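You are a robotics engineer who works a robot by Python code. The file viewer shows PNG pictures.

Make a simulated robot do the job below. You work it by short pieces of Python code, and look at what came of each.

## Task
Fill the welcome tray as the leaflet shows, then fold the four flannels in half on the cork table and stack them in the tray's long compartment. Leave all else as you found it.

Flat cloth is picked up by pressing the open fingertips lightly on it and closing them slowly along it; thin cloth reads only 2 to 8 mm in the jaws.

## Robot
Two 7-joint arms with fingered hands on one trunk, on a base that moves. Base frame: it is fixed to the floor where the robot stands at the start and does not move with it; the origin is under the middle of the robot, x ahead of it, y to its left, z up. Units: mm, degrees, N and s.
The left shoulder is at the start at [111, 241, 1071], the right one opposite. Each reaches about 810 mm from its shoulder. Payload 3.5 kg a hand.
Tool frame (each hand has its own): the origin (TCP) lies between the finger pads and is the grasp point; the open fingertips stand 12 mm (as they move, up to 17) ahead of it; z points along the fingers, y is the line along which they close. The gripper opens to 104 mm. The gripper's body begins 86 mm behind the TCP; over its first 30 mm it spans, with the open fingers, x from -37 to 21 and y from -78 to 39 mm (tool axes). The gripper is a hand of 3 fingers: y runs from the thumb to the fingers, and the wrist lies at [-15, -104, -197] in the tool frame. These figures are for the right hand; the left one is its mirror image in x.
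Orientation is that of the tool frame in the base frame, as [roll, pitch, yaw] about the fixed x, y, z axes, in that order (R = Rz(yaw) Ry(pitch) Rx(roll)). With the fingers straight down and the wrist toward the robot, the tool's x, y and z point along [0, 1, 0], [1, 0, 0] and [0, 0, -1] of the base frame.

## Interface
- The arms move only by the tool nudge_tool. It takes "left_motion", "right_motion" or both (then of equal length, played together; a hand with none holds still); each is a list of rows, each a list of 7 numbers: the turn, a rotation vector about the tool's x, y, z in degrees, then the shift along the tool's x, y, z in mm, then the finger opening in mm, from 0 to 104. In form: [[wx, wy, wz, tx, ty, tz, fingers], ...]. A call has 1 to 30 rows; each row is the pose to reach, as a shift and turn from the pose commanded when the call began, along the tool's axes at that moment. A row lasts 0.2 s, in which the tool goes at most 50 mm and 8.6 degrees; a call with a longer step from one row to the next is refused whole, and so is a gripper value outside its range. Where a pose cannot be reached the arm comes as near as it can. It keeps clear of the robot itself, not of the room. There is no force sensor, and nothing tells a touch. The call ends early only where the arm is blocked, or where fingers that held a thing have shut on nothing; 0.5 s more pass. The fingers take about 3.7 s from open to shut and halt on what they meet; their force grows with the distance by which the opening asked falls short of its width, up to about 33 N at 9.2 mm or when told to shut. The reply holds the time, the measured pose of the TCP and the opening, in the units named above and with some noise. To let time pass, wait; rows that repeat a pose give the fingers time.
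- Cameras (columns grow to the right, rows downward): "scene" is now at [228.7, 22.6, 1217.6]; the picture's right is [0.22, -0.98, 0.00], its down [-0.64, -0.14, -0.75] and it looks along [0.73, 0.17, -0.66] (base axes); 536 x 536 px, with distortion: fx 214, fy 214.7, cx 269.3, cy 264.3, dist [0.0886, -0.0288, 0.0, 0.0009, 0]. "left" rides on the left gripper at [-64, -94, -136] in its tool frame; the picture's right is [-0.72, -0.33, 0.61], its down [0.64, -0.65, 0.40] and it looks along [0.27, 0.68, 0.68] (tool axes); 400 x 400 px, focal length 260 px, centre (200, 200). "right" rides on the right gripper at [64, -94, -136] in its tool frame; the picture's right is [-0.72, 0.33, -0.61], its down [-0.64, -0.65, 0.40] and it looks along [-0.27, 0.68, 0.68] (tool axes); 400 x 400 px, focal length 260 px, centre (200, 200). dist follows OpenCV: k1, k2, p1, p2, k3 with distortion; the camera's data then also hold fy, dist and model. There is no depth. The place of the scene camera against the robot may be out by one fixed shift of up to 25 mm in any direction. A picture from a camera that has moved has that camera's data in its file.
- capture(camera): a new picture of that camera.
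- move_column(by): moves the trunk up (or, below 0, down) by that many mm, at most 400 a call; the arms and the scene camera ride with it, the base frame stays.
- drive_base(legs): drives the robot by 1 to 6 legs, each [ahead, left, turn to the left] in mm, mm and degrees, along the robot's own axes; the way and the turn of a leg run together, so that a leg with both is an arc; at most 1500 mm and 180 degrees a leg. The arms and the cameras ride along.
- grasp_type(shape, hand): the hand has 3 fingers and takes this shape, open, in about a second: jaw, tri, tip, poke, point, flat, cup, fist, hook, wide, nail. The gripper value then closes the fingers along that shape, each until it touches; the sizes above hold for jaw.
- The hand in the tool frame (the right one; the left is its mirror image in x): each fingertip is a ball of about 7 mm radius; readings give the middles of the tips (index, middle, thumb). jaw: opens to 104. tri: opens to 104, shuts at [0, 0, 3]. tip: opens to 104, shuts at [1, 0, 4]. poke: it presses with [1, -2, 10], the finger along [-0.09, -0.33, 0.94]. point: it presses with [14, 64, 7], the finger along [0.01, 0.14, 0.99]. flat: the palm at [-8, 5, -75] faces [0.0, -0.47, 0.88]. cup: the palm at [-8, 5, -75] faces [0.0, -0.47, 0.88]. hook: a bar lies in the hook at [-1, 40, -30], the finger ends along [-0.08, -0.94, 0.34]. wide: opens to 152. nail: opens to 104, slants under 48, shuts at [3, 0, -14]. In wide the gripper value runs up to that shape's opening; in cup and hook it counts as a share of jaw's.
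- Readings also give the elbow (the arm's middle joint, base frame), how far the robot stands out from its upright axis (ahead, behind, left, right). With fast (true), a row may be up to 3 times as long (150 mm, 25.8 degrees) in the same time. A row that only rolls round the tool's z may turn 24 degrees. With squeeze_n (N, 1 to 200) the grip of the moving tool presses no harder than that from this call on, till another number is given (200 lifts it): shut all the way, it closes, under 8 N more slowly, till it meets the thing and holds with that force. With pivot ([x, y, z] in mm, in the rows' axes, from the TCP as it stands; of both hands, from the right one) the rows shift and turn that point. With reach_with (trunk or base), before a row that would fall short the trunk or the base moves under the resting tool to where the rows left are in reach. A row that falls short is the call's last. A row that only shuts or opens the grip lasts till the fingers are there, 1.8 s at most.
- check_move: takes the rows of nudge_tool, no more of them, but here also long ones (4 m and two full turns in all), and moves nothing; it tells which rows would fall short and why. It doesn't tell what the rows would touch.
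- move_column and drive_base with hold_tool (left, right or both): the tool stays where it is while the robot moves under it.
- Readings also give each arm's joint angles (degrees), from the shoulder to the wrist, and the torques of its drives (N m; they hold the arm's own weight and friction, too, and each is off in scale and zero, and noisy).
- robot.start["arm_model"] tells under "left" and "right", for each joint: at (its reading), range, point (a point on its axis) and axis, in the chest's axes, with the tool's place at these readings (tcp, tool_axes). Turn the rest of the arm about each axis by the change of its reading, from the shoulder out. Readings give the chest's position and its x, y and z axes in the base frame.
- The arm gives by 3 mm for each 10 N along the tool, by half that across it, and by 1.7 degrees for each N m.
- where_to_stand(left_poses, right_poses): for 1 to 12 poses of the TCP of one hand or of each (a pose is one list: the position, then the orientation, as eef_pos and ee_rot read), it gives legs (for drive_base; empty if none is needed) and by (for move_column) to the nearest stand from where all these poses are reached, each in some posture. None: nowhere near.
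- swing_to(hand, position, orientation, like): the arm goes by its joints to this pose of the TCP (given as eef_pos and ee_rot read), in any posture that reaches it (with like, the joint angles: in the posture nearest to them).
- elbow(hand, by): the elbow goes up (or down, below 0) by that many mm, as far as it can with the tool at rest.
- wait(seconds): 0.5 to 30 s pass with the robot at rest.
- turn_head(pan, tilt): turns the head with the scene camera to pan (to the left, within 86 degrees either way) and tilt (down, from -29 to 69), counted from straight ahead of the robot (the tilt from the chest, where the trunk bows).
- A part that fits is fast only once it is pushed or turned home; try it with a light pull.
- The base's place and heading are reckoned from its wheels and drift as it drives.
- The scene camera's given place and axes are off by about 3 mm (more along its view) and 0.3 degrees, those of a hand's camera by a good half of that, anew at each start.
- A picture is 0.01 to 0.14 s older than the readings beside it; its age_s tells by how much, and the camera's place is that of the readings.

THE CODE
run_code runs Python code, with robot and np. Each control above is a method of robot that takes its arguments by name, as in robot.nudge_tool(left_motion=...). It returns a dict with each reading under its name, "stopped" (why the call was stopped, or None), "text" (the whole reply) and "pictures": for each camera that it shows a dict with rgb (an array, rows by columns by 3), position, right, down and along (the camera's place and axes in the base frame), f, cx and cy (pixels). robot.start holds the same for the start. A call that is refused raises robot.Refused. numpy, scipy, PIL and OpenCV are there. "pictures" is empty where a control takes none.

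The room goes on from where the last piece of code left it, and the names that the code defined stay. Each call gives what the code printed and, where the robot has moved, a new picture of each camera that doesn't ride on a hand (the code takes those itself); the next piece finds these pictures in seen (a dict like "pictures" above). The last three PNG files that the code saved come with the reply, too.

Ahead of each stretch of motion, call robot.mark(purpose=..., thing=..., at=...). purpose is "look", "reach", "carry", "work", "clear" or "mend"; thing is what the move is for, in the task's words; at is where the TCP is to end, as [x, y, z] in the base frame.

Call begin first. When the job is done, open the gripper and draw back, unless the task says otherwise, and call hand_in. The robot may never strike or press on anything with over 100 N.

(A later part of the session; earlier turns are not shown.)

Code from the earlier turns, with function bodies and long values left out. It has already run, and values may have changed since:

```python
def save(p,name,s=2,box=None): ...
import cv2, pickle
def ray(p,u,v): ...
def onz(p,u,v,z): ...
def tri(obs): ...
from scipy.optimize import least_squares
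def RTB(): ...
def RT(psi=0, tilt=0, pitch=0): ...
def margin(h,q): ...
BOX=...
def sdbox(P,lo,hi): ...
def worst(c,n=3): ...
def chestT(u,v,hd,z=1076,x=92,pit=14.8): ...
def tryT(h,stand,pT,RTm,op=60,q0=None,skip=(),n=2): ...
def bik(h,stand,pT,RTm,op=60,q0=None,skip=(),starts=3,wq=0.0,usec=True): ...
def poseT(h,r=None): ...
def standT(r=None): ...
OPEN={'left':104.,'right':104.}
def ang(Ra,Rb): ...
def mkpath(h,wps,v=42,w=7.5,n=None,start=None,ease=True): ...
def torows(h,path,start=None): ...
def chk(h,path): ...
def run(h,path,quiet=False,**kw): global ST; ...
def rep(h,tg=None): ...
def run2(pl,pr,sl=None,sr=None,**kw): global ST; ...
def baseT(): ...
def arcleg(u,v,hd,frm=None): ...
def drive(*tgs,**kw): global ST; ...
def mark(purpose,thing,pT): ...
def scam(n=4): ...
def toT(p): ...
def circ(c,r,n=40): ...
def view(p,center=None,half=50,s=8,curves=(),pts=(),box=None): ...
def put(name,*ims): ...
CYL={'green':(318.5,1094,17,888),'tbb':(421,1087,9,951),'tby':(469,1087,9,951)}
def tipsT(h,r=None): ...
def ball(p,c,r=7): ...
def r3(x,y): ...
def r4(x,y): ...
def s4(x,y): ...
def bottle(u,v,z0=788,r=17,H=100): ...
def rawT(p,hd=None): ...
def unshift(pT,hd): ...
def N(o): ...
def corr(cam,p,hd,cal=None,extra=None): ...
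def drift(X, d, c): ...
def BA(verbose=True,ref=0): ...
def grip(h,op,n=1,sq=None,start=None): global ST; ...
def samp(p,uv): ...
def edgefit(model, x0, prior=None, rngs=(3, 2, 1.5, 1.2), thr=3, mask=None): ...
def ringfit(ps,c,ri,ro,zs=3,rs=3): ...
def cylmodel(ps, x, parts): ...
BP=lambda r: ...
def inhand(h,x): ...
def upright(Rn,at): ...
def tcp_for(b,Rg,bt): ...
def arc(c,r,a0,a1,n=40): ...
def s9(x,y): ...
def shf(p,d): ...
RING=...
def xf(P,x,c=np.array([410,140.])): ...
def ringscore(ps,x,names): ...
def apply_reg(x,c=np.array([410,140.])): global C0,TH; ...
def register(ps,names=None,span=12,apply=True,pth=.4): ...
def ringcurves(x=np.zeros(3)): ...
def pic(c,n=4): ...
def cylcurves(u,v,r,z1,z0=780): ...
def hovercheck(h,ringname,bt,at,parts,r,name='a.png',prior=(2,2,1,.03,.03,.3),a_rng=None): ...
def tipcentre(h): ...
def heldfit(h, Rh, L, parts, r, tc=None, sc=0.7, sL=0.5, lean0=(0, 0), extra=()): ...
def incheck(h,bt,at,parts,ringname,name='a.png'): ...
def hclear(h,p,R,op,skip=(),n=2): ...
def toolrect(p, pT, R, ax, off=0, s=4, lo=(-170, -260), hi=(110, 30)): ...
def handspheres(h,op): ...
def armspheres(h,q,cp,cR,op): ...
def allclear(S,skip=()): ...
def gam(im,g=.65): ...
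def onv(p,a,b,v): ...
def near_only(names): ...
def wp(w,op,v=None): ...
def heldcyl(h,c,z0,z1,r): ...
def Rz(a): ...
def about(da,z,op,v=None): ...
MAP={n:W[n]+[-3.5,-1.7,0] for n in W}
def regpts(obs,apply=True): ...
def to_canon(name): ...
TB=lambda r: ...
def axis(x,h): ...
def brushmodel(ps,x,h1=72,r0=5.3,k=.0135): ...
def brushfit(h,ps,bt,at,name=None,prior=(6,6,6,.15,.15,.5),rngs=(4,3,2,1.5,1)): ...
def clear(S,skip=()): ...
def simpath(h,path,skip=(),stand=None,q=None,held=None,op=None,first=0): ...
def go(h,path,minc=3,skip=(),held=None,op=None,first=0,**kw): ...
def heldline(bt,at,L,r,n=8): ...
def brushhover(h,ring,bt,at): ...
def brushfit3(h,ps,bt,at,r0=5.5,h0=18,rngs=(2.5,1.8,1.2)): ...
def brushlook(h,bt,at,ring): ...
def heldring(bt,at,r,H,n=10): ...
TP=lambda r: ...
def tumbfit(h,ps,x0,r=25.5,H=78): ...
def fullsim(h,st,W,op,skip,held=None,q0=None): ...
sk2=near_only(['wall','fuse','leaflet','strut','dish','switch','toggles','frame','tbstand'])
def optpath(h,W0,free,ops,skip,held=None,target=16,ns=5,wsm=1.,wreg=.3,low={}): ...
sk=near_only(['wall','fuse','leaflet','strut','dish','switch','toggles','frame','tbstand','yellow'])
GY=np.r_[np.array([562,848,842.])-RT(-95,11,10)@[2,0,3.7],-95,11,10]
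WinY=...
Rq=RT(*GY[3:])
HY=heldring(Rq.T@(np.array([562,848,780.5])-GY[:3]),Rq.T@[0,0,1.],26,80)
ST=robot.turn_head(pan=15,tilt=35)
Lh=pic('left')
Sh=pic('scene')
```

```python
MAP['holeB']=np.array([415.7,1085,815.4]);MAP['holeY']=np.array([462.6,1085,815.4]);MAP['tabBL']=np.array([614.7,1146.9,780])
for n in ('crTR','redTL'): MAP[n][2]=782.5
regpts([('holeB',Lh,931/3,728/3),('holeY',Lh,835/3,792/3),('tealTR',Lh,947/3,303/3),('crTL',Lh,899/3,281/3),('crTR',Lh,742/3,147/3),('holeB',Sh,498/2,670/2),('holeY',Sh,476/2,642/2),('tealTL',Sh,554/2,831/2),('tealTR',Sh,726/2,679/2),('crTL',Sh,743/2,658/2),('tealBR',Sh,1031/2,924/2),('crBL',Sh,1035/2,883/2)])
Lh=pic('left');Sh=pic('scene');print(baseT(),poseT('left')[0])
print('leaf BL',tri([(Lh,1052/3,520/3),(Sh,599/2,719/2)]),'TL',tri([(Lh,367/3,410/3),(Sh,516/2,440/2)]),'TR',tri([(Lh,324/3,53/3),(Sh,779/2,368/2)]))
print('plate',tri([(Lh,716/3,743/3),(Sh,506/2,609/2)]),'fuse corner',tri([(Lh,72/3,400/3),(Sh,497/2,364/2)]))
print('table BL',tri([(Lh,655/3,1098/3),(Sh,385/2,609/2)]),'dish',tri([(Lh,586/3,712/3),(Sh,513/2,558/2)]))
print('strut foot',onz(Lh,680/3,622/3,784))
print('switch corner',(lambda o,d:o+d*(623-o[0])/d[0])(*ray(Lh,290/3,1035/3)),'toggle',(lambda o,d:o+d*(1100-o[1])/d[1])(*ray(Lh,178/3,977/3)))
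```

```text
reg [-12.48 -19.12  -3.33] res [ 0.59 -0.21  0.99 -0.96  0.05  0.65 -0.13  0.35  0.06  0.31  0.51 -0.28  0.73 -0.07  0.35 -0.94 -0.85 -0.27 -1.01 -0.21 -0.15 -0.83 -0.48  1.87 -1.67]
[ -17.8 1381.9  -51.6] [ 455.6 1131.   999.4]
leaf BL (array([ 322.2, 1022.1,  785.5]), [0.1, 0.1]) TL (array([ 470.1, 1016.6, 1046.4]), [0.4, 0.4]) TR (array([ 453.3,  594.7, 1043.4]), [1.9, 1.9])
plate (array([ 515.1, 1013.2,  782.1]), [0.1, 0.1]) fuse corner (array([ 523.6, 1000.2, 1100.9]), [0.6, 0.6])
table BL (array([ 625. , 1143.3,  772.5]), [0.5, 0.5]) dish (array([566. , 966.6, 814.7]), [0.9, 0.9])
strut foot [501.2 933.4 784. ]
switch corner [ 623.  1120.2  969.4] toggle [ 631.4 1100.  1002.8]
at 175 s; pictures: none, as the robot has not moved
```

```python
CYL['dish']=(565,967,29.5,818)
pl=mkpath('left',[wp([490,1100,965,-86,6,10],72),wp(WinY[1],72),wp([548,930,888,-93.5,16,24],72,28)],w=5)
go('left',pl,minc=14)
Lh=pic('left')
TPY=[('side',25.5,4,74),('near',25.5,.7,0),('far',25.5,79,0),('near',22.5,79,0)]
xy=edgefit(lambda x:cylmodel([Lh],np.r_[x[:2],780.5,0,0],TPY),np.r_[562,848],[6,6],rngs=(5,4,3,2,1.2),mask=9);print('yellow',xy)
cp,cR=standT();print(worst(clear(armspheres('left',ST['left_joint angles'],cp,cR,72)),5))
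put('a.png',gam(view(Lh,box=(0,0,400,400),s=3,curves=[c_ for _,c_ in cylmodel([Lh],np.r_[xy,780.5,0,0],TPY)]+cylcurves(565,967,28.5,816))))
```

```text
sim left rows 11 ikerr 0.0 margin 20 q [ 90.  45. -78.  92.  50. -34.  18.] [('toggles', 29, (9, 35)), ('leaflet', 29, (5, 27)), ('yellow', 38, (10, 0)), ('dish', 42, (10, 18))]
t 177.2 left stopped None T [548.2 929.5 888.2] open 69.5 q [94.2, 44.9, -83.4, 91.9, 50.1, -32.1, 20.6] chest [  36.1 1311.1 1075.2] ('err', array([ 0.2, -0.5,  0.2]), np.float64(0.36))
  edgefit n [25, 12, 6, 22, 14] med px 0.40
yellow [561.3 848.3]
[('toggles', 29, 35), ('yellow', 38, 0), ('leaflet', 41, 38), ('dish', 42, 18), ('frame', 48, 43)]
box (0, 0, 400, 400) s 3
at 177 s; pictures: scene, a.png
```

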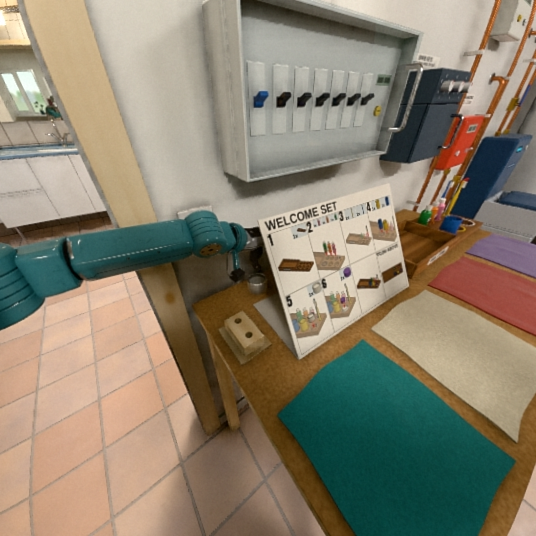

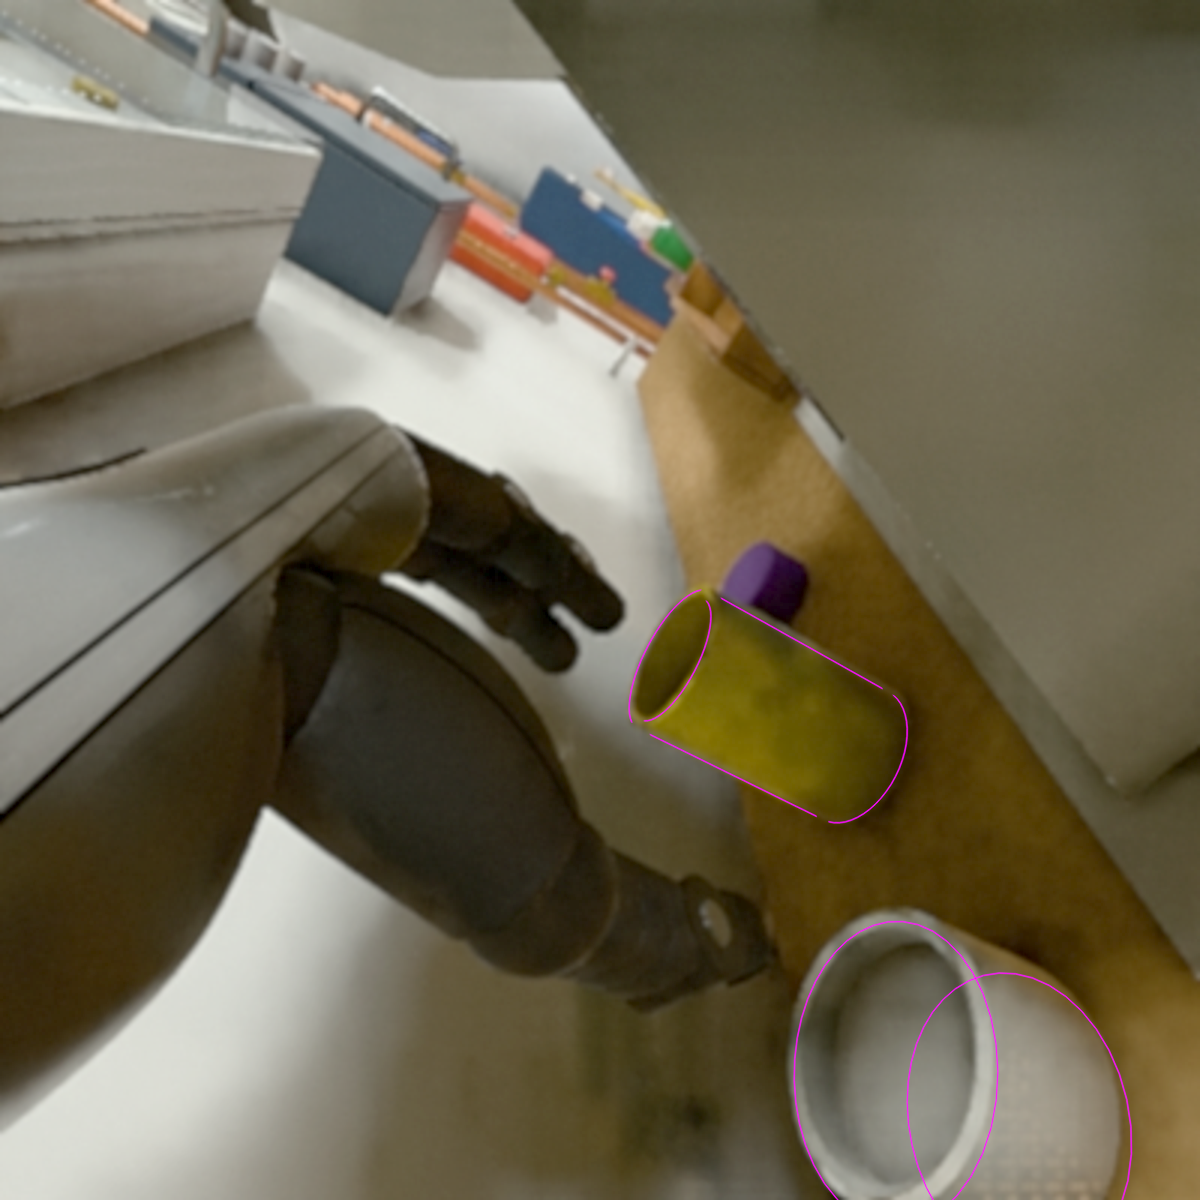

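```python
Ldish=Lh
CYL['yellow']=(561.5,848,25.5,860)
GY=np.r_[np.array([561.5,848,842.])-RT(-95,11,10)@[1.5,0,3.7],-95,11,10]
pl=mkpath('left',[wp([556,880,880,-96,18,23],74,22),wp([558.5,854,868,-97,17,20],74,14),wp(GY,72,11)],w=4)
simpath('left',pl,skip=('yellow',))
go('left',pl,minc=4)
Lh=pic('left')
xy=edgefit(lambda x:cylmodel([Lh],np.r_[x[:2],780.5,0,0],TPY),np.r_[561.5,848],[6,6],rngs=(4,3,2,1.2),mask=9);print('yellow',xy,'in tool',poseT('left')[1].T@(np.r_[xy,842]-poseT('left')[0]))
cp,cR=standT();print(worst(clear(armspheres('left',ST['left_joint angles'],cp,cR,72)),5))
put('a.png',gam(view(Lh,box=(0,0,400,400),s=2.5,curves=[c_ for _,c_ in cylmodel([Lh],np.r_[xy,780.5,0,0],TPY)])))
```

```text
sim left rows 9 ikerr 0.0 margin 40 q [ 95.  17. -78.  46.  82. -42. -21.] [('leaflet', 17, (2, 38)), ('toggles', 20, (3, 37)), ('strut', 27, (8, 38)), ('fuse', 34, (8, 37))]
 sim left rows 9 ikerr 0.0 margin 40 q [ 95.  17. -78.  46.  82. -42. -21.] [('yellow', 9, (7, 18)), ('leaflet', 17, (2, 38)), ('toggles', 20, (3, 37)), ('strut', 27, (8, 38))]
t 179.4 left stopped None T [559.2 848.8 845.5] open 70.3 q [98.4, 18.0, -86.7, 46.5, 88.2, -38.5, -19.4] chest [  36.  1311.  1075.2] ('err', array([-0.2, -0. ,  0.2]), np.float64(0.33))
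  edgefit n [1, 24, 11, 5, 11] med px 0.14
yellow [559.1 848. ] in tool [-0.7  0.2  3.5]
[('yellow', 9, 18), ('toggles', 23, 41), ('leaflet', 24, 41), ('strut', 26, 38), ('fuse', 34, 37)]
box (0, 0, 400, 400) s 2.5
at 179 s; pictures: scene, a.png
```

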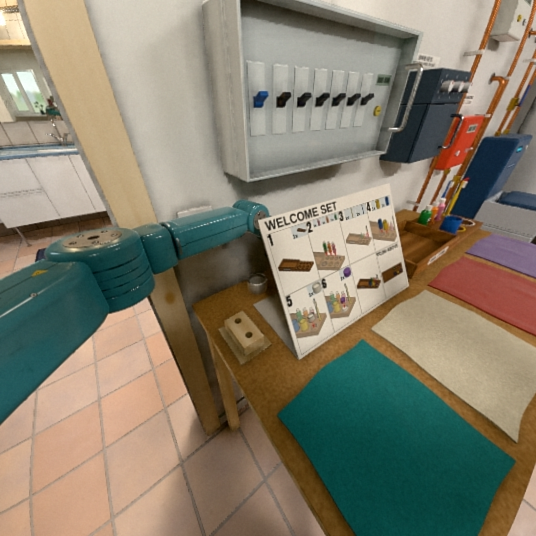

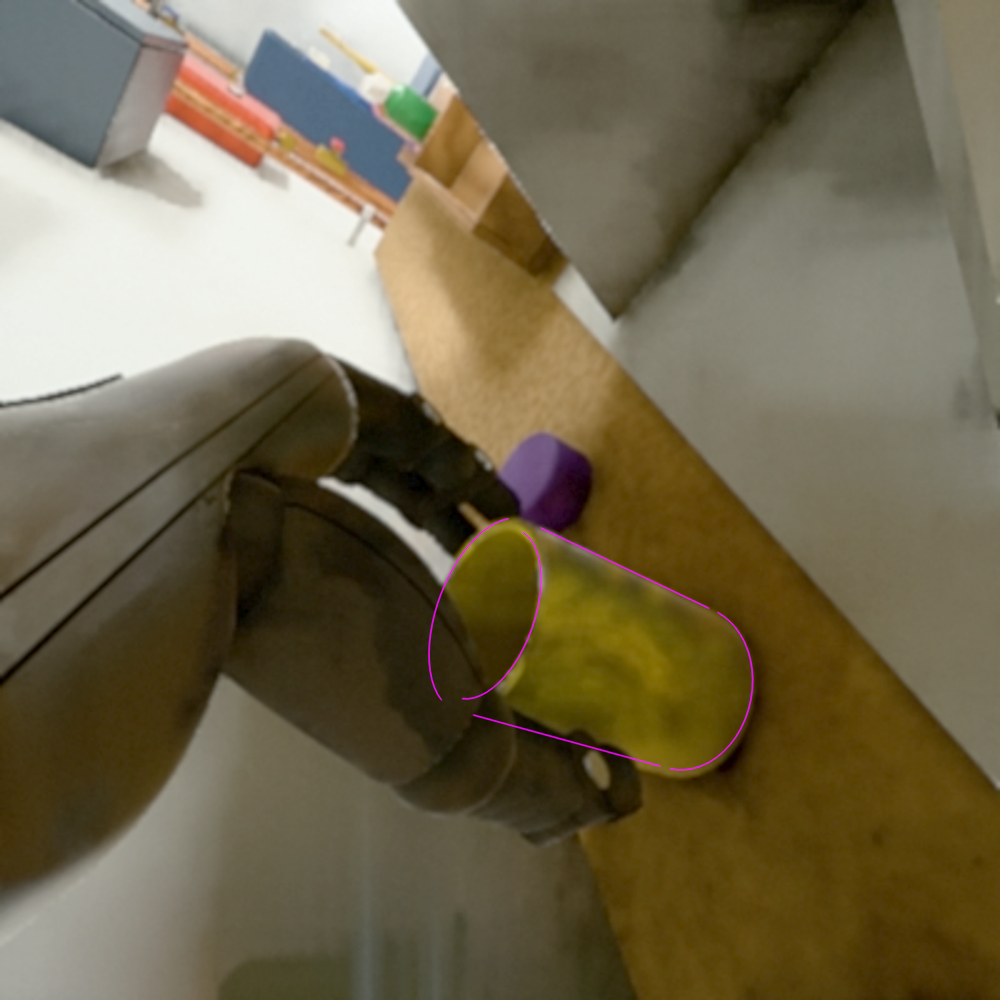

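```python
grip('left',0,1,14)
del CYL['yellow']
p,R=poseT('left');tc,rr=tipcentre('left');print(tc,rr)
cb=p+R@tc;btY=R.T@(np.r_[cb[:2],780.5]-p);atY=R.T@[0,0,1.];HY=heldring(btY,atY,26,80)
pl=mkpath('left',[wp(np.r_[p+[0,2,13],-95,12,12],0,10),wp([560,878,877,-96.6,19,22],0,18),wp([548,945,910,-93.6,15,23],0,25),wp([515,1052,930,-86,11,16],0,32),wp([470,1150,975,-80,11,10],0)],w=4)
mark('carry','yellow tumbler',[362,141,858])
go('left',pl,minc=11,held=HY,op=46,skip=('table','plate'))
print(ST['left_fingertips'])
Lh=pic('left');Sh=pic('scene');p,R=poseT('left');a=R@atY
y=tumbfit('left',[Lh,Sh],np.r_[p+R@btY,a[:2]/a[2]],H=79)
cvs=[c_ for _,c_ in cylmodel([Lh],y[:5],TPY)];cvs2=[c_ for _,c_ in cylmodel([Sh],y[:5],TPY)]
print(inhand('left',y)[0],btY)
put('a.png',gam(view(Lh,y[:3]+[0,0,35],80,5,cvs)),gam(view(Sh,y[:3]+[0,0,35],50,8,cvs2)))
```

```text
t 181.3 left stopped None T [559.4 849.  845.8] open 43.9 q [98.4, 18.1, -86.7, 46.6, 88.1, -38.4, -19.2] chest [  36.  1311.2 1075.2] 
 tips [[-5.5, 28.2, 4.3], [11.5, 27.9, 4.5], [0.1, -32.1, 3.0]]
[ 2.5 -1.5  3.9] 30.723226817858663
 sim left rows 16 ikerr 0.2 margin 6 q [103.  73. -68. 138.  68. -72.  37.] [('dish', 18, (6, 57)), ('toggles', 19, (4, 37)), ('leaflet', 20, (2, 38)), ('fuse', 26, (1, 37))]
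t 184.8 left stopped None T [ 470.4 1150.8  975.2] open 43.4 q [114.6, 74.1, -81.3, 138.1, 68.5, -68.5, 38.1] chest [  35.8 1311.6 1076.4] ('err', array([0.4, 0.8, 0.2]), np.float64(0.13))
[[-5.5, 28.2, 4.3], [11.5, 27.9, 4.5], [0.1, -32.1, 3.0]]
  edgefit n [24, 24, 17, 4, 19, 25] med px 0.11
tumbler [ 469.2 1151.3  912.4    0.     0.    26.1   78.9] lean [0.6 0.7]
[-12.9 -11.6  60.4] [ -9.2 -12.5  63.5]
box (161, 181, 321, 341) s 5
box (149, 238, 249, 338) s 8
at 185 s; pictures: scene, a.png
```

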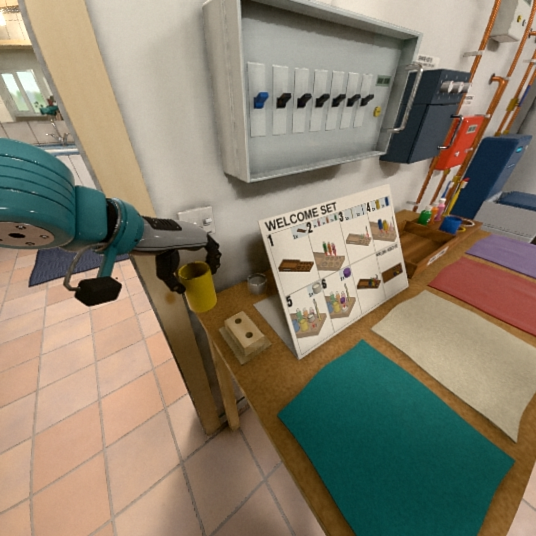

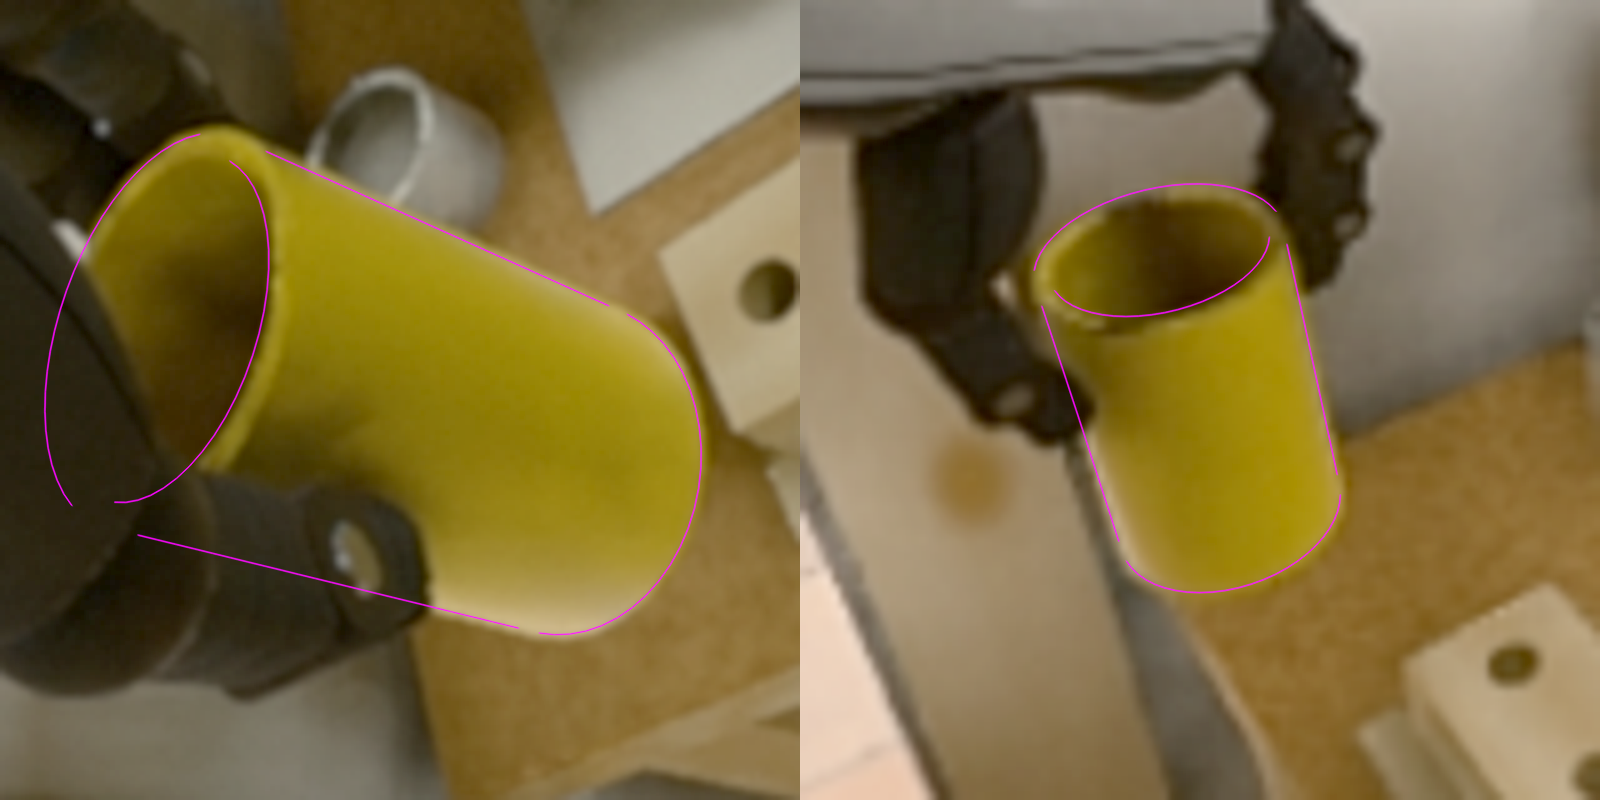

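```python
drive((-262,1330,0),(-250,250,0))
ST=robot.turn_head(pan=-8,tilt=35)
Lh=pic('left');Sh=pic('scene');Rh=pic('right')
xs=register([Sh],['tyellow','tblue','yellow','white','pink'],apply=False,span=40,pth=2)
put('a.png',view(Sh,[410,140,811],70,6,ringcurves(xs)),view(Rh,box=(0,0,400,400),s=2.1,curves=ringcurves(xs)))
save(Lh,'b.png',2)
```

```text
t 192.6 stopped None baseT [-205.8  267.3    1.3] L [274.6 519.9 975.1] R [ 250.2    2.3 1000.2]
  edgefit n [22, 42, 3, 42, 50, 44, 50, 50, 15, 35] med px 0.27
reg (np.float32(52.514626), np.int64(40), np.int64(14)) [41.11 14.66  1.62]
box (231, 235, 371, 375) s 6
box (0, 0, 400, 400) s 2.1
at 194 s; pictures: scene, a.png, b.png
```

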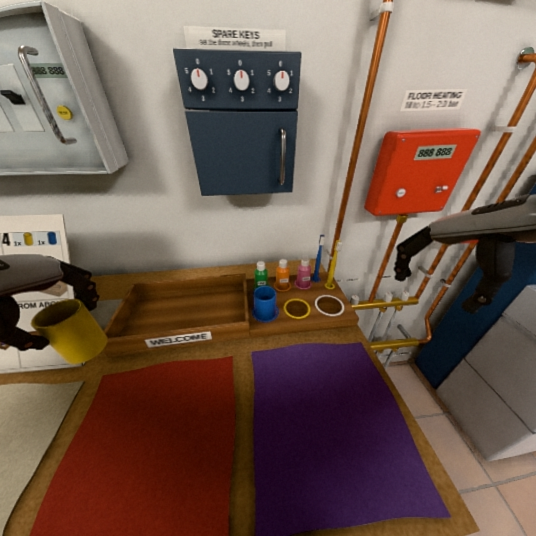

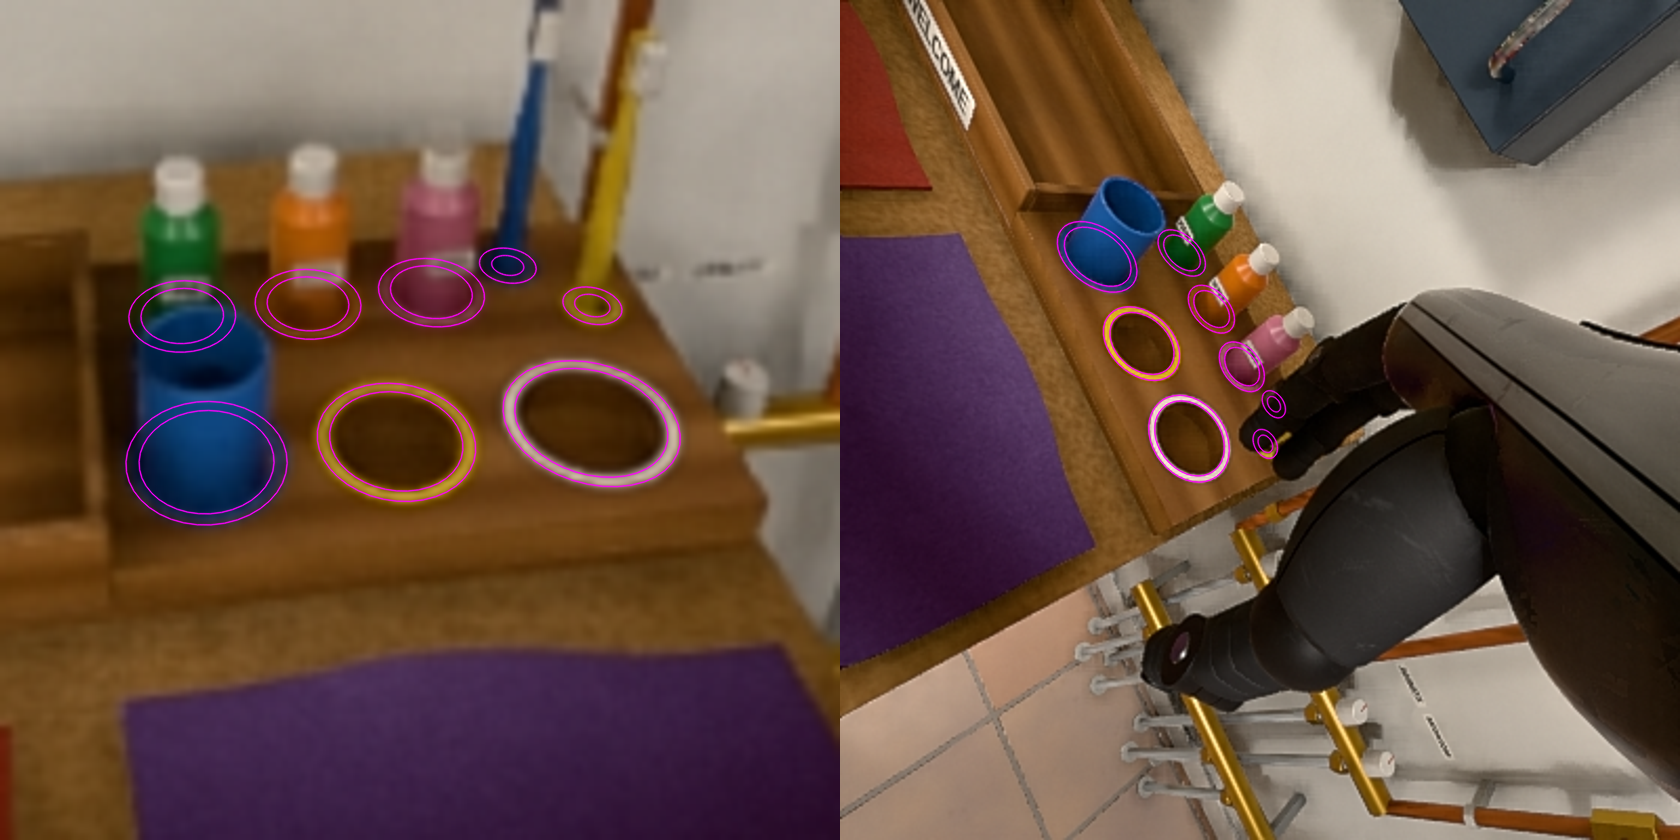

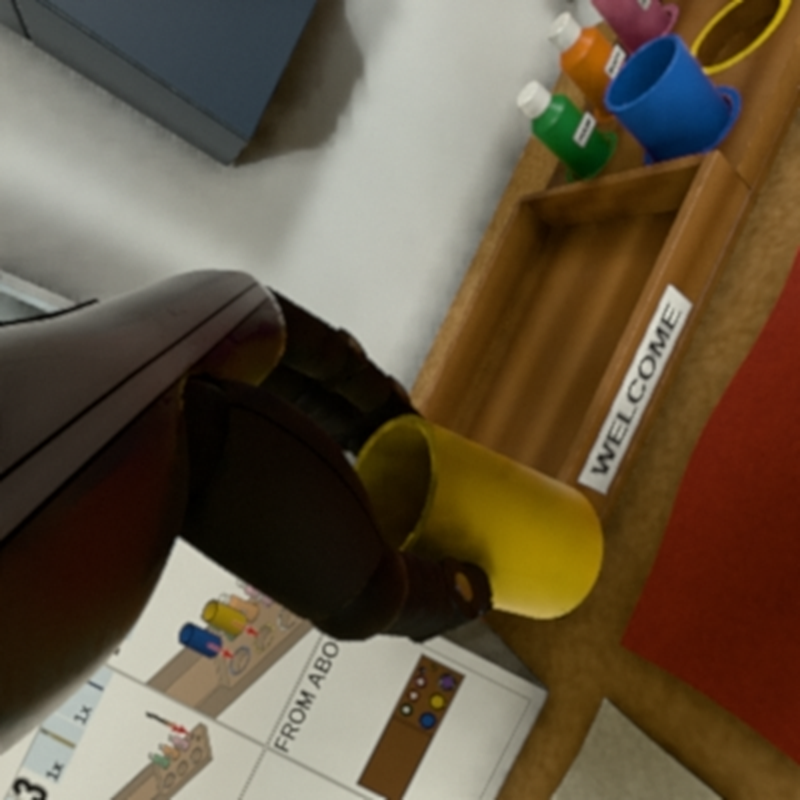

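```python
apply_reg(xs);Rh=pic('right');register([Rh],['yellow','white','orange','pink','green'],span=4);print(baseT(),poseT('right')[0])
btY=(btY*2+inhand_prev)/3 if 'inhand_prev' in globals() else btY
RL=upright(RT(-32,11,10),atY);c=RING['yellow']
pl=mkpath('left',[(tcp_for([270,260,880],RL,btY),RL,0),(tcp_for([315,150,845],RL,btY),RL,0,35),(tcp_for([c[0],c[1],823],RL,btY),RL,0,18)])
go('left',pl,minc=8,held=HY,op=46)
Lh=pic('left');Sh=pic('scene');Rh=pic('right');p,R=poseT('left');a=R@atY
x0=np.r_[p+R@btY,a[:2]/a[2]];print('expected',x0)
y=tumbfit('left',[Lh,Sh],x0,H=79)
y3=edgefit(lambda y:cylmodel([Rh,Sh],y[:5],[('side',y[5],4,55),('near',y[5],.7,0)]),np.r_[x0,25.5],[3,3,3,.03,.03,.3],rngs=(3,2,1.2));print('right+scene',y3,y3[3:5]*57.3)
g=RING['yellow'];az=np.degrees(np.arctan2(*(Lh['position']-g[:3])[1::-1]))
xr=edgefit(lambda y:[(Lh,arc(np.r_[y,g[2]],rr,az-90,az+90)) for rr in g[3:]],g[:2],[3,3],rngs=(2.5,1.5,1));print('ring by left',xr,'map',g[:2])
put('a.png',*[gam(view(q,x0[:3]+[0,0,20],hf,s_,[c_ for _,c_ in cylmodel([q],x0,TPY)]+[circ(g[:3],rr) for rr in g[3:]])) for q,hf,s_ in ((Lh,80,4),(Sh,32,10),(Rh,55,6))])
```

```text
edgefit n [50, 50, 50, 50, 40, 40, 41, 45, 19, 41] med px 0.17
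reg (np.float32(79.29938), np.int64(0), np.int64(0)) [ 0.55 -0.33 -0.09]
[-244.1  270.3   -0.2] [ 204.5   -7.  1000.2]
 sim left rows 15 ikerr 0.2 margin 6 q [104.  -4. -91.  78.  45. -69.  57.] [('trayblock', 12, (14, 54)), ('blue', 26, (8, 63)), ('table', 43, (14, 54)), ('pinkcap', 44, (14, 11))]
t 197.4 left stopped None T [361.2 137.1 888.1] open 43.6 q [104.9, -3.7, -92.0, 78.0, 45.4, -67.8, 57.1] chest [-154.6  270.3 1077.2] ('err', array([ 0.4, -0.5, -0.2]), np.float64(0.14))
expected [362.1 140.2 822.8   0.    0. ]
  edgefit n [23, 25, 17, 3, 24, 25] med px 0.12
tumbler [365.5 138.4 818.9  -0.   -0.   27.   81.4] lean [-0.3 -0.1]
  edgefit n [17, 25, 24, 25, 25, 23] med px 0.15
right+scene [363.2 139.2 821.6  -0.    0.   26.4] [-1.6  0.2]
  edgefit n [29, 36] med px 0.28
ring by left [361.5 140.3] map [361.8 140.8]
box (174, 190, 334, 350) s 4
box (266, 266, 330, 330) s 10
box (99, 98, 209, 208) s 6
at 197 s; pictures: scene, a.png
```

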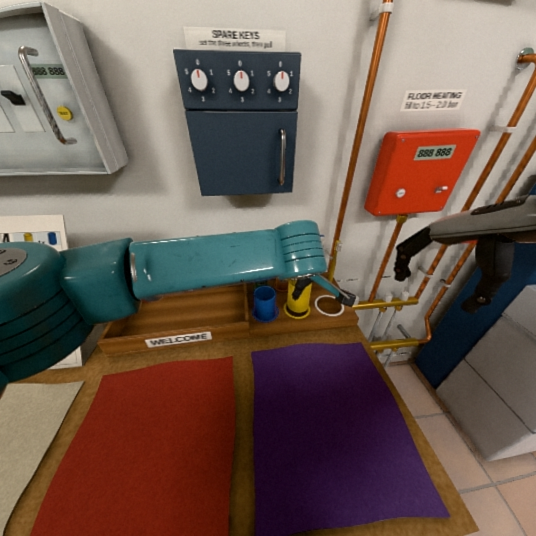

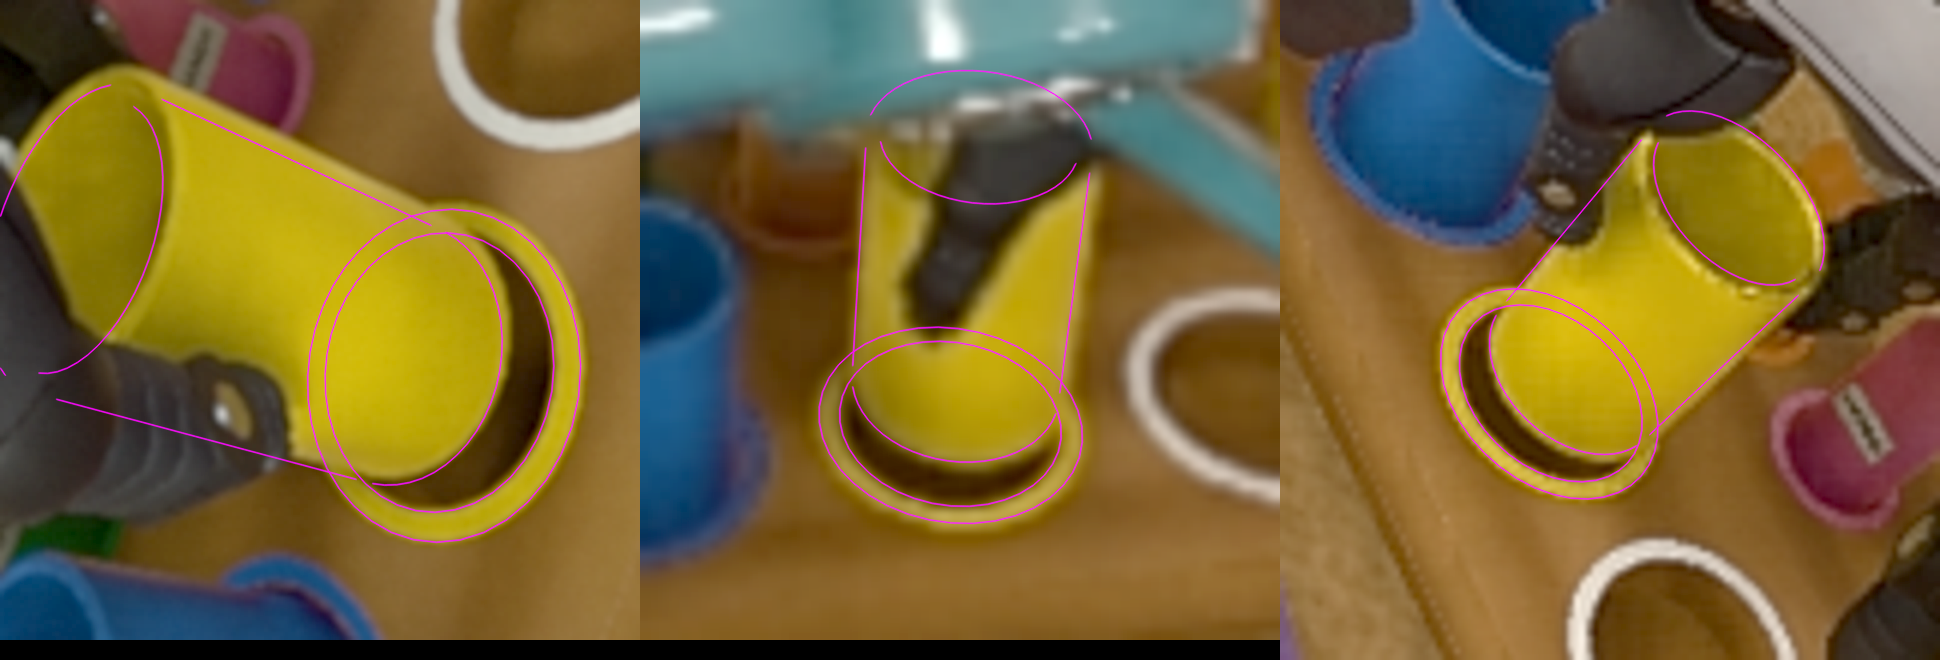

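```python
Ls=shf(Lh,np.r_[g[:2]-xr,0])
def md(y):
    o=cylmodel([Ls],y[:5],[('side',y[5],4,70),('near',y[5],.7,0)]);o2=cylmodel([Rh],y[:5],[('side',y[6],4,55),('near',y[6],.7,0)])
    return [o[1],(Ls,o[0][1][:4]),o[2]]+o2
y=edgefit(md,np.r_[x0+[0,-1.2,0,0,-.02],25.9,25.7],[3,3,1,.03,.03,.4,.4],rngs=(4,3,2,1.2));print(y,y[3:5]*57.3)
put('a.png',*[gam(view(q,x0[:3]+[0,0,20],hf,s_,[c_ for _,c_ in cylmodel([q],y[:5],TPY)]+[circ(g[:3],rr) for rr in g[3:]])) for q,hf,s_ in ((Ls,80,5),(Rh,55,7.3))])
```

```text
edgefit n [23, 3, 25, 17, 25, 25] med px 0.14
[361.2 138.4 824.2  -0.   -0.   25.9  26.1] [-1.4 -0.4]
box (174, 190, 334, 350) s 5
box (99, 98, 209, 208) s 7.3
at 197 s; pictures: a.png
```

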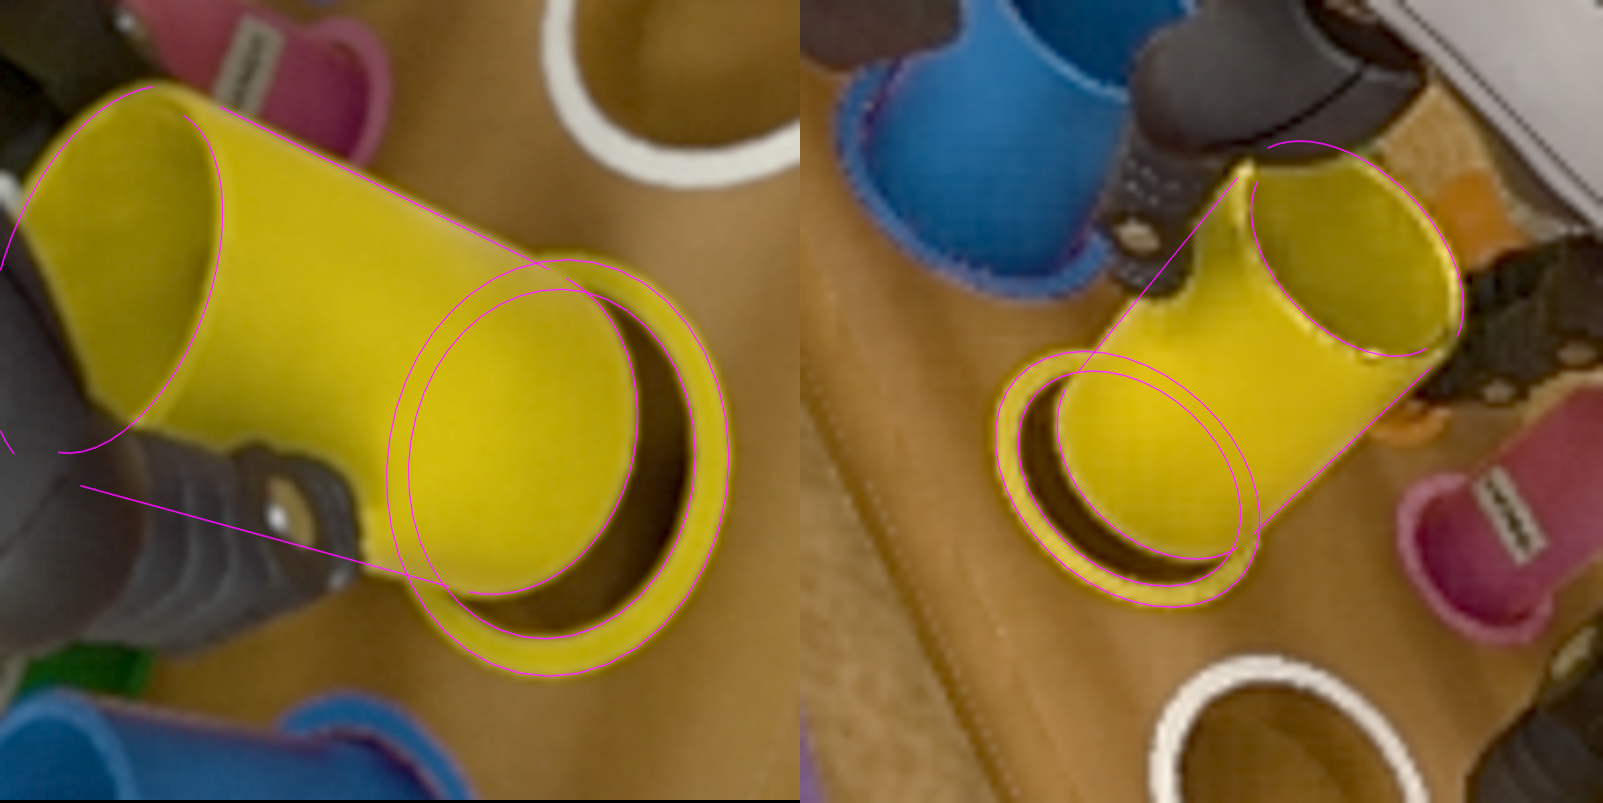

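```python
y[0]+=.5;y[2]-=.6
btY,atY=inhand('left',y[:5]);RL=upright(RT(-32,11,10),atY);c=RING['yellow']
pl=mkpath('left',[(tcp_for([c[0],c[1],816],RL,btY),RL,0,5),(tcp_for([c[0],c[1],805],RL,btY),RL,0,5)])
go('left',pl,op=45)
e=poseT('left')[0]-pl[-1][0]
if e[2]<1.5: go('left',mkpath('left',[(tcp_for([c[0],c[1],790.5],RL,btY),RL,0,6)]),op=45)
Rh=pic('right');p,R=poseT('left');a=R@atY;x0=np.r_[p+R@btY,a[:2]/a[2]];print(x0)
put('a.png',gam(view(Rh,x0[:3]+[0,0,40],55,7,[c_ for _,c_ in cylmodel([Rh],x0,TPY)]+[circ(g[:3],g[4])])))
```

```text
sim left rows 6 ikerr 0.1 margin 20 q [100.  -3. -89.  77.  42. -68.  54.] [('blue', 35, (2, 18)), ('orange', 38, (5, 10)), ('pink', 38, (5, 11)), ('pinkcap', 39, (5, 12))]
t 199.0 left stopped None T [362.7 141.  869.2] open 43.4 q [102.7, -3.0, -92.6, 77.7, 44.4, -66.3, 57.2] chest [-154.6  270.4 1077.1] ('err', array([-0.2,  1.1, -0.3]), np.float64(0.29))
 sim left rows 4 ikerr 0.1 margin 20 q [ 98.  -3. -90.  77.  41. -67.  55.] [('trayblock', 28, (3, 18)), ('pink', 34, (3, 11)), ('blue', 34, (0, 18)), ('orange', 36, (3, 11))]
t 200.1 left stopped None T [362.4 139.  857.1] open 43.4 q [100.1, -3.5, -91.1, 76.7, 42.3, -66.7, 56.1] chest [-154.5  270.5 1076. ] ('err', array([-0.5, -0.9,  2.1]), np.float64(0.08))
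[361.2 139.9 792.6   0.   -0. ]
box (96, 102, 206, 212) s 7
at 200 s; pictures: scene, a.png
```

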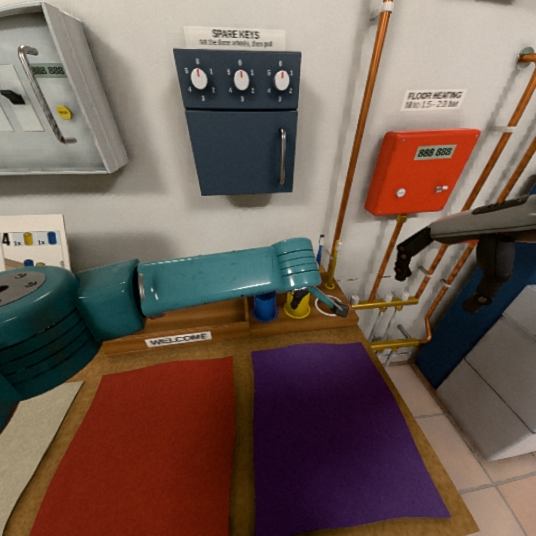

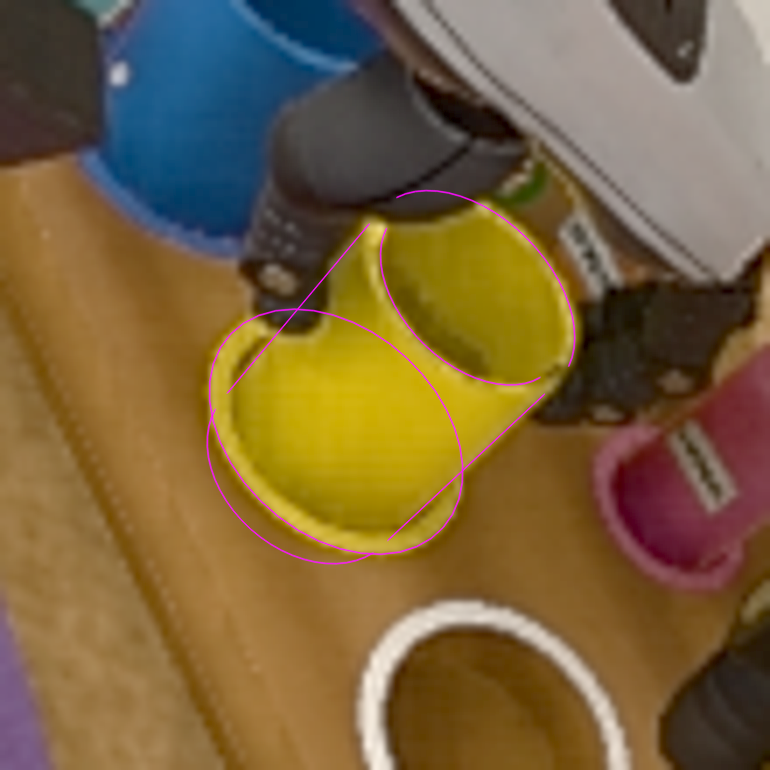

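```python
import inspect
print(poseT('left'), poseT('right'), OPEN)
print(standT())
print(CYL); print(BOX)
```

```text
(array([362.4, 139. , 857.1]), array([[ 0.5,  0.8,  0.2],
       [ 0.9, -0.5,  0.1],
       [ 0.2,  0.2, -1. ]])) (array([ 204.2,   -7. , 1000.2]), array([[-0.5,  0.9, -0. ],
       [ 0.9,  0.5, -0. ],
       [ 0. , -0. , -1. ]])) {'left': np.float64(0.0), 'right': np.float64(68.0)}
(array([-154.5,  270.5, 1076. ]), array([[ 1. ,  0. ,  0.3],
       [-0. ,  1. , -0. ],
       [-0.3, -0. ,  1. ]]))
{'green': (452, 220.4, 18, 868), 'soap': (561.3, 727.5, 22, 804), 'pink': (451.5, 100.2, 18, 868), 'pinkcap': (451.5, 100.2, 11, 892), 'greencap': (452, 220.4, 11, 892), 'dish': (565, 967, 29.5, 818), 'orange': (451.8, 160.3, 18, 870), 'orangecap': (451.8, 160.3, 11, 894), 'tbb': (465.2, 57.8, 9, 958), 'tby': (430.9, 27.5, 10, 957), 'blue': (362, 220.7, 26, 872)}
{'table': ([0, 0, 740], [616, 1146, 780]), 'wall': ([630, -800, 0], [800, 1170, 2200]), 'frame': ([616, 1152, 0], [800, 1230, 2200]), 'fuse': ([522, 520, 1097], [640, 1006, 1342]), 'fusehandle': ([476, 540, 1145], [530, 566, 1290]), 'key': ([518, 127, 1045], [640, 352, 1300]), 'keyhandle': ([478, 155, 1070], [525, 178, 1195]), 'switch': ([620, 1036, 958], [640, 1130, 1038]), 'pipe': ([590, -40, 700], [640, 10, 2000]), 'trayblock': ([317, 0, 780], [495, 265, 811]), 'traylong': ([317, 262, 780], [495, 563, 836]), 'plate': ([310, 590, 780], [513, 1018, 784]), 'tbstand': ([386, 1044, 780], [496, 1122, 816]), 'toggles': ([592, 1055, 990], [630, 1108, 1022]), 'farjamb': ([616, 2060, 0], [800, 2700, 2200])}
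at 200 s; pictures: none, as the robot has not moved
```

```python
print(ST['left_opening'] if 'left_opening' in ST else list(ST.keys()))
CYL['yellow']=(361.8,140.8,26,872)
p0,R0=poseT('left')
OPEN['left']=68
path=mkpath('left',[(p0+[0,0,45],R0,68,25),wp([300,260,965,-34,6,5],68),wp([246,500,1000,-36,0,0],68)])
simpath('left',path,skip=('yellow',))
simpath('left',path,first=2)
print(robot.check_move(left_motion=torows('left',path))['text'])
OPEN['left']=0
```

```text
43.4
 sim left rows 14 ikerr 0.1 margin 20 q [113.  67. -73. 121.  93. -74.  21.] [('pink', 29, (0, 10)), ('pinkcap', 30, (0, 11)), ('orange', 33, (0, 9)), ('blue', 35, (0, 18))]
 sim left rows 14 ikerr 0.1 margin 20 q [113.  67. -73. 121.  93. -74.  21.] [('yellow', 27, (2, 18)), ('blue', 43, (2, 18)), ('orangecap', 45, (2, 9)), ('pinkcap', 47, (2, 9))]
every row is in reach
left fingertips at the last pose, as now bent (base frame): [[690.0, 491.0, 994.0], [699.0, 505.0, 994.0], [641.0, 526.0, 995.0]]
at 200 s; pictures: scene
```

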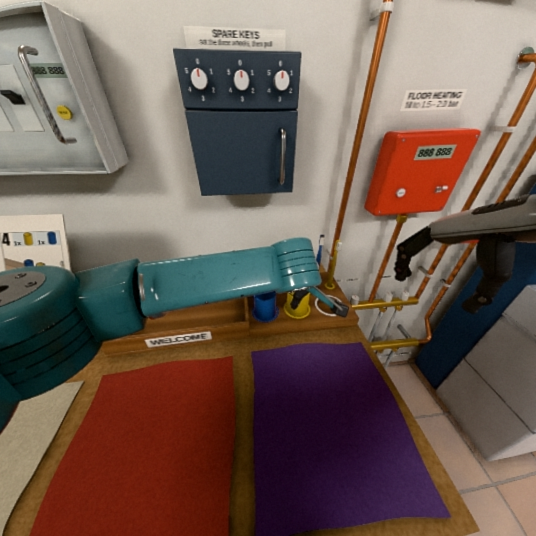

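```python
mark('clear','yellow tumbler',[246,500,1000])
grip('left',68)
p0,R0=poseT('left')
path=mkpath('left',[(p0+[0,0,45],R0,68,25),wp([300,260,965,-34,6,5],68),wp([246,500,1000,-36,0,0],68)])
go('left',path,first=2)
ps=pic('scene')
put('a',view(ps,[400,130,815],45,8))
```

```text
t 201.3 left stopped None T [362.5 139.3 855.1] open 68.5 q [99.9, -3.5, -91.2, 76.7, 42.2, -66.7, 56.1] chest [-154.2  270.4 1076. ] 
 tips [[-5.8, 40.5, 4.2], [10.9, 40.4, 4.7], [0.4, -42.2, 3.2]]
 sim left rows 14 ikerr 0.1 margin 20 q [113.  67. -73. 121.  93. -74.  21.] [('yellow', 26, (2, 18)), ('blue', 42, (2, 18)), ('orangecap', 44, (2, 9)), ('pinkcap', 46, (2, 9))]
t 204.5 left stopped None T [246.3 500.4 999.7] open 69.3 q [106.6, 66.3, -66.0, 121.1, 91.3, -76.7, 20.8] chest [-154.7  270.3 1077. ] ('err', array([ 0.3,  0.4, -0.3]), np.float64(0.14))
box (252, 250, 342, 340) s 8
Traceback (most recent call last):
  File "code98", line 7, in <module>
    put('a',view(ps,[400,130,815],45,8))
    ~~~^^^^^^^^^^^^^^^^^^^^^^^^^^^^^^^^^
  File "code13", line 16, in put
    H=max(i.shape[0] for i in ims);Image.fromarray(np.hstack([np.pad(i,((0,H-i.shape[0]),(0,0),(0,0))) for i in ims])).save(name)
                                   ~~~~~~~~~~~~~~~~~~~~~~~~~~~~~~~~~~~~~~~~~~~~~~~~~~~~~~~~~~~~~~~~~~~~~~~~~~~~~~~~~~~~~~~~^^^^^^
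ValueError: unknown file extension:
at 204 s; pictures: scene
```

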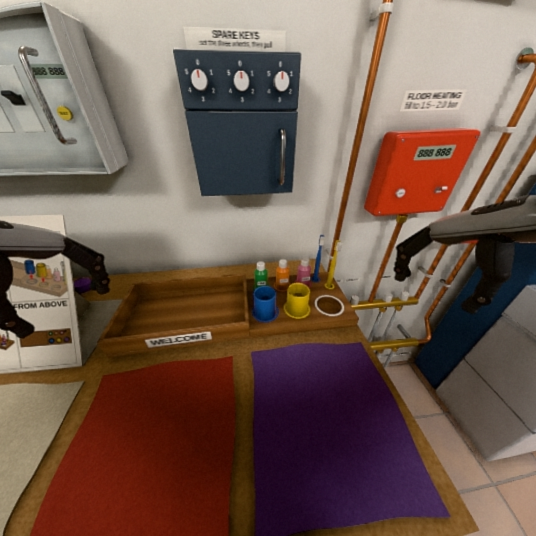

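```python
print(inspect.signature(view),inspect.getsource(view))
put('a.png',view(ps,[400,130,815],50,8))
pl=pic('left');pr=pic('right')
put('b.png',cv2.resize(pl['rgb'].astype(np.uint8),None,fx=2,fy=2),cv2.resize(pr['rgb'].astype(np.uint8),None,fx=2,fy=2))
import os;print(sorted([f for f in os.listdir('.') if f.endswith('png')]))
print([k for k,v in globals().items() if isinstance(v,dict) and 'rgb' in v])
```

```text
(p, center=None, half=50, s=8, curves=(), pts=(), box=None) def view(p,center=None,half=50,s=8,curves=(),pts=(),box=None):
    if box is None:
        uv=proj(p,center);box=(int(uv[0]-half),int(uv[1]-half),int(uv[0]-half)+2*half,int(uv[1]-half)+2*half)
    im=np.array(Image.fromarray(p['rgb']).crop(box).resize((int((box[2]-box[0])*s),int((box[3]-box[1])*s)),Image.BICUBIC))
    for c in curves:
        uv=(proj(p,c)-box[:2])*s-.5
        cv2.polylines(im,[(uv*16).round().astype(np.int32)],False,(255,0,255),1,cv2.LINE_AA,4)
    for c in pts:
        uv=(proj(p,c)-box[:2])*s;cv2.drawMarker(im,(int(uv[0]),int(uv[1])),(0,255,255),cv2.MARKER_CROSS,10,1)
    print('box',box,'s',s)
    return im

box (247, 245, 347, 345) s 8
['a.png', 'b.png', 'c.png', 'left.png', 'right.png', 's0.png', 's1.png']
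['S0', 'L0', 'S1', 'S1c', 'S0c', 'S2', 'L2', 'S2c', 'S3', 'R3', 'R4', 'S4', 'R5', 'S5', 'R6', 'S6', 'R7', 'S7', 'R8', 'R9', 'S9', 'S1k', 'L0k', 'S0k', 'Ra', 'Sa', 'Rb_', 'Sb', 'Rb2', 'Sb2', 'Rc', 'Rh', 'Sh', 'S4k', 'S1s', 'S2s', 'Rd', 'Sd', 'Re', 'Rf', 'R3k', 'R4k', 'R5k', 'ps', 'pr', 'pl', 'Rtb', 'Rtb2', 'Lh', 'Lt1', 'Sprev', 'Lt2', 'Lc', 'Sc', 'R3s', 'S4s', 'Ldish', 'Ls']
at 204 s; pictures: a.png, b.png
```

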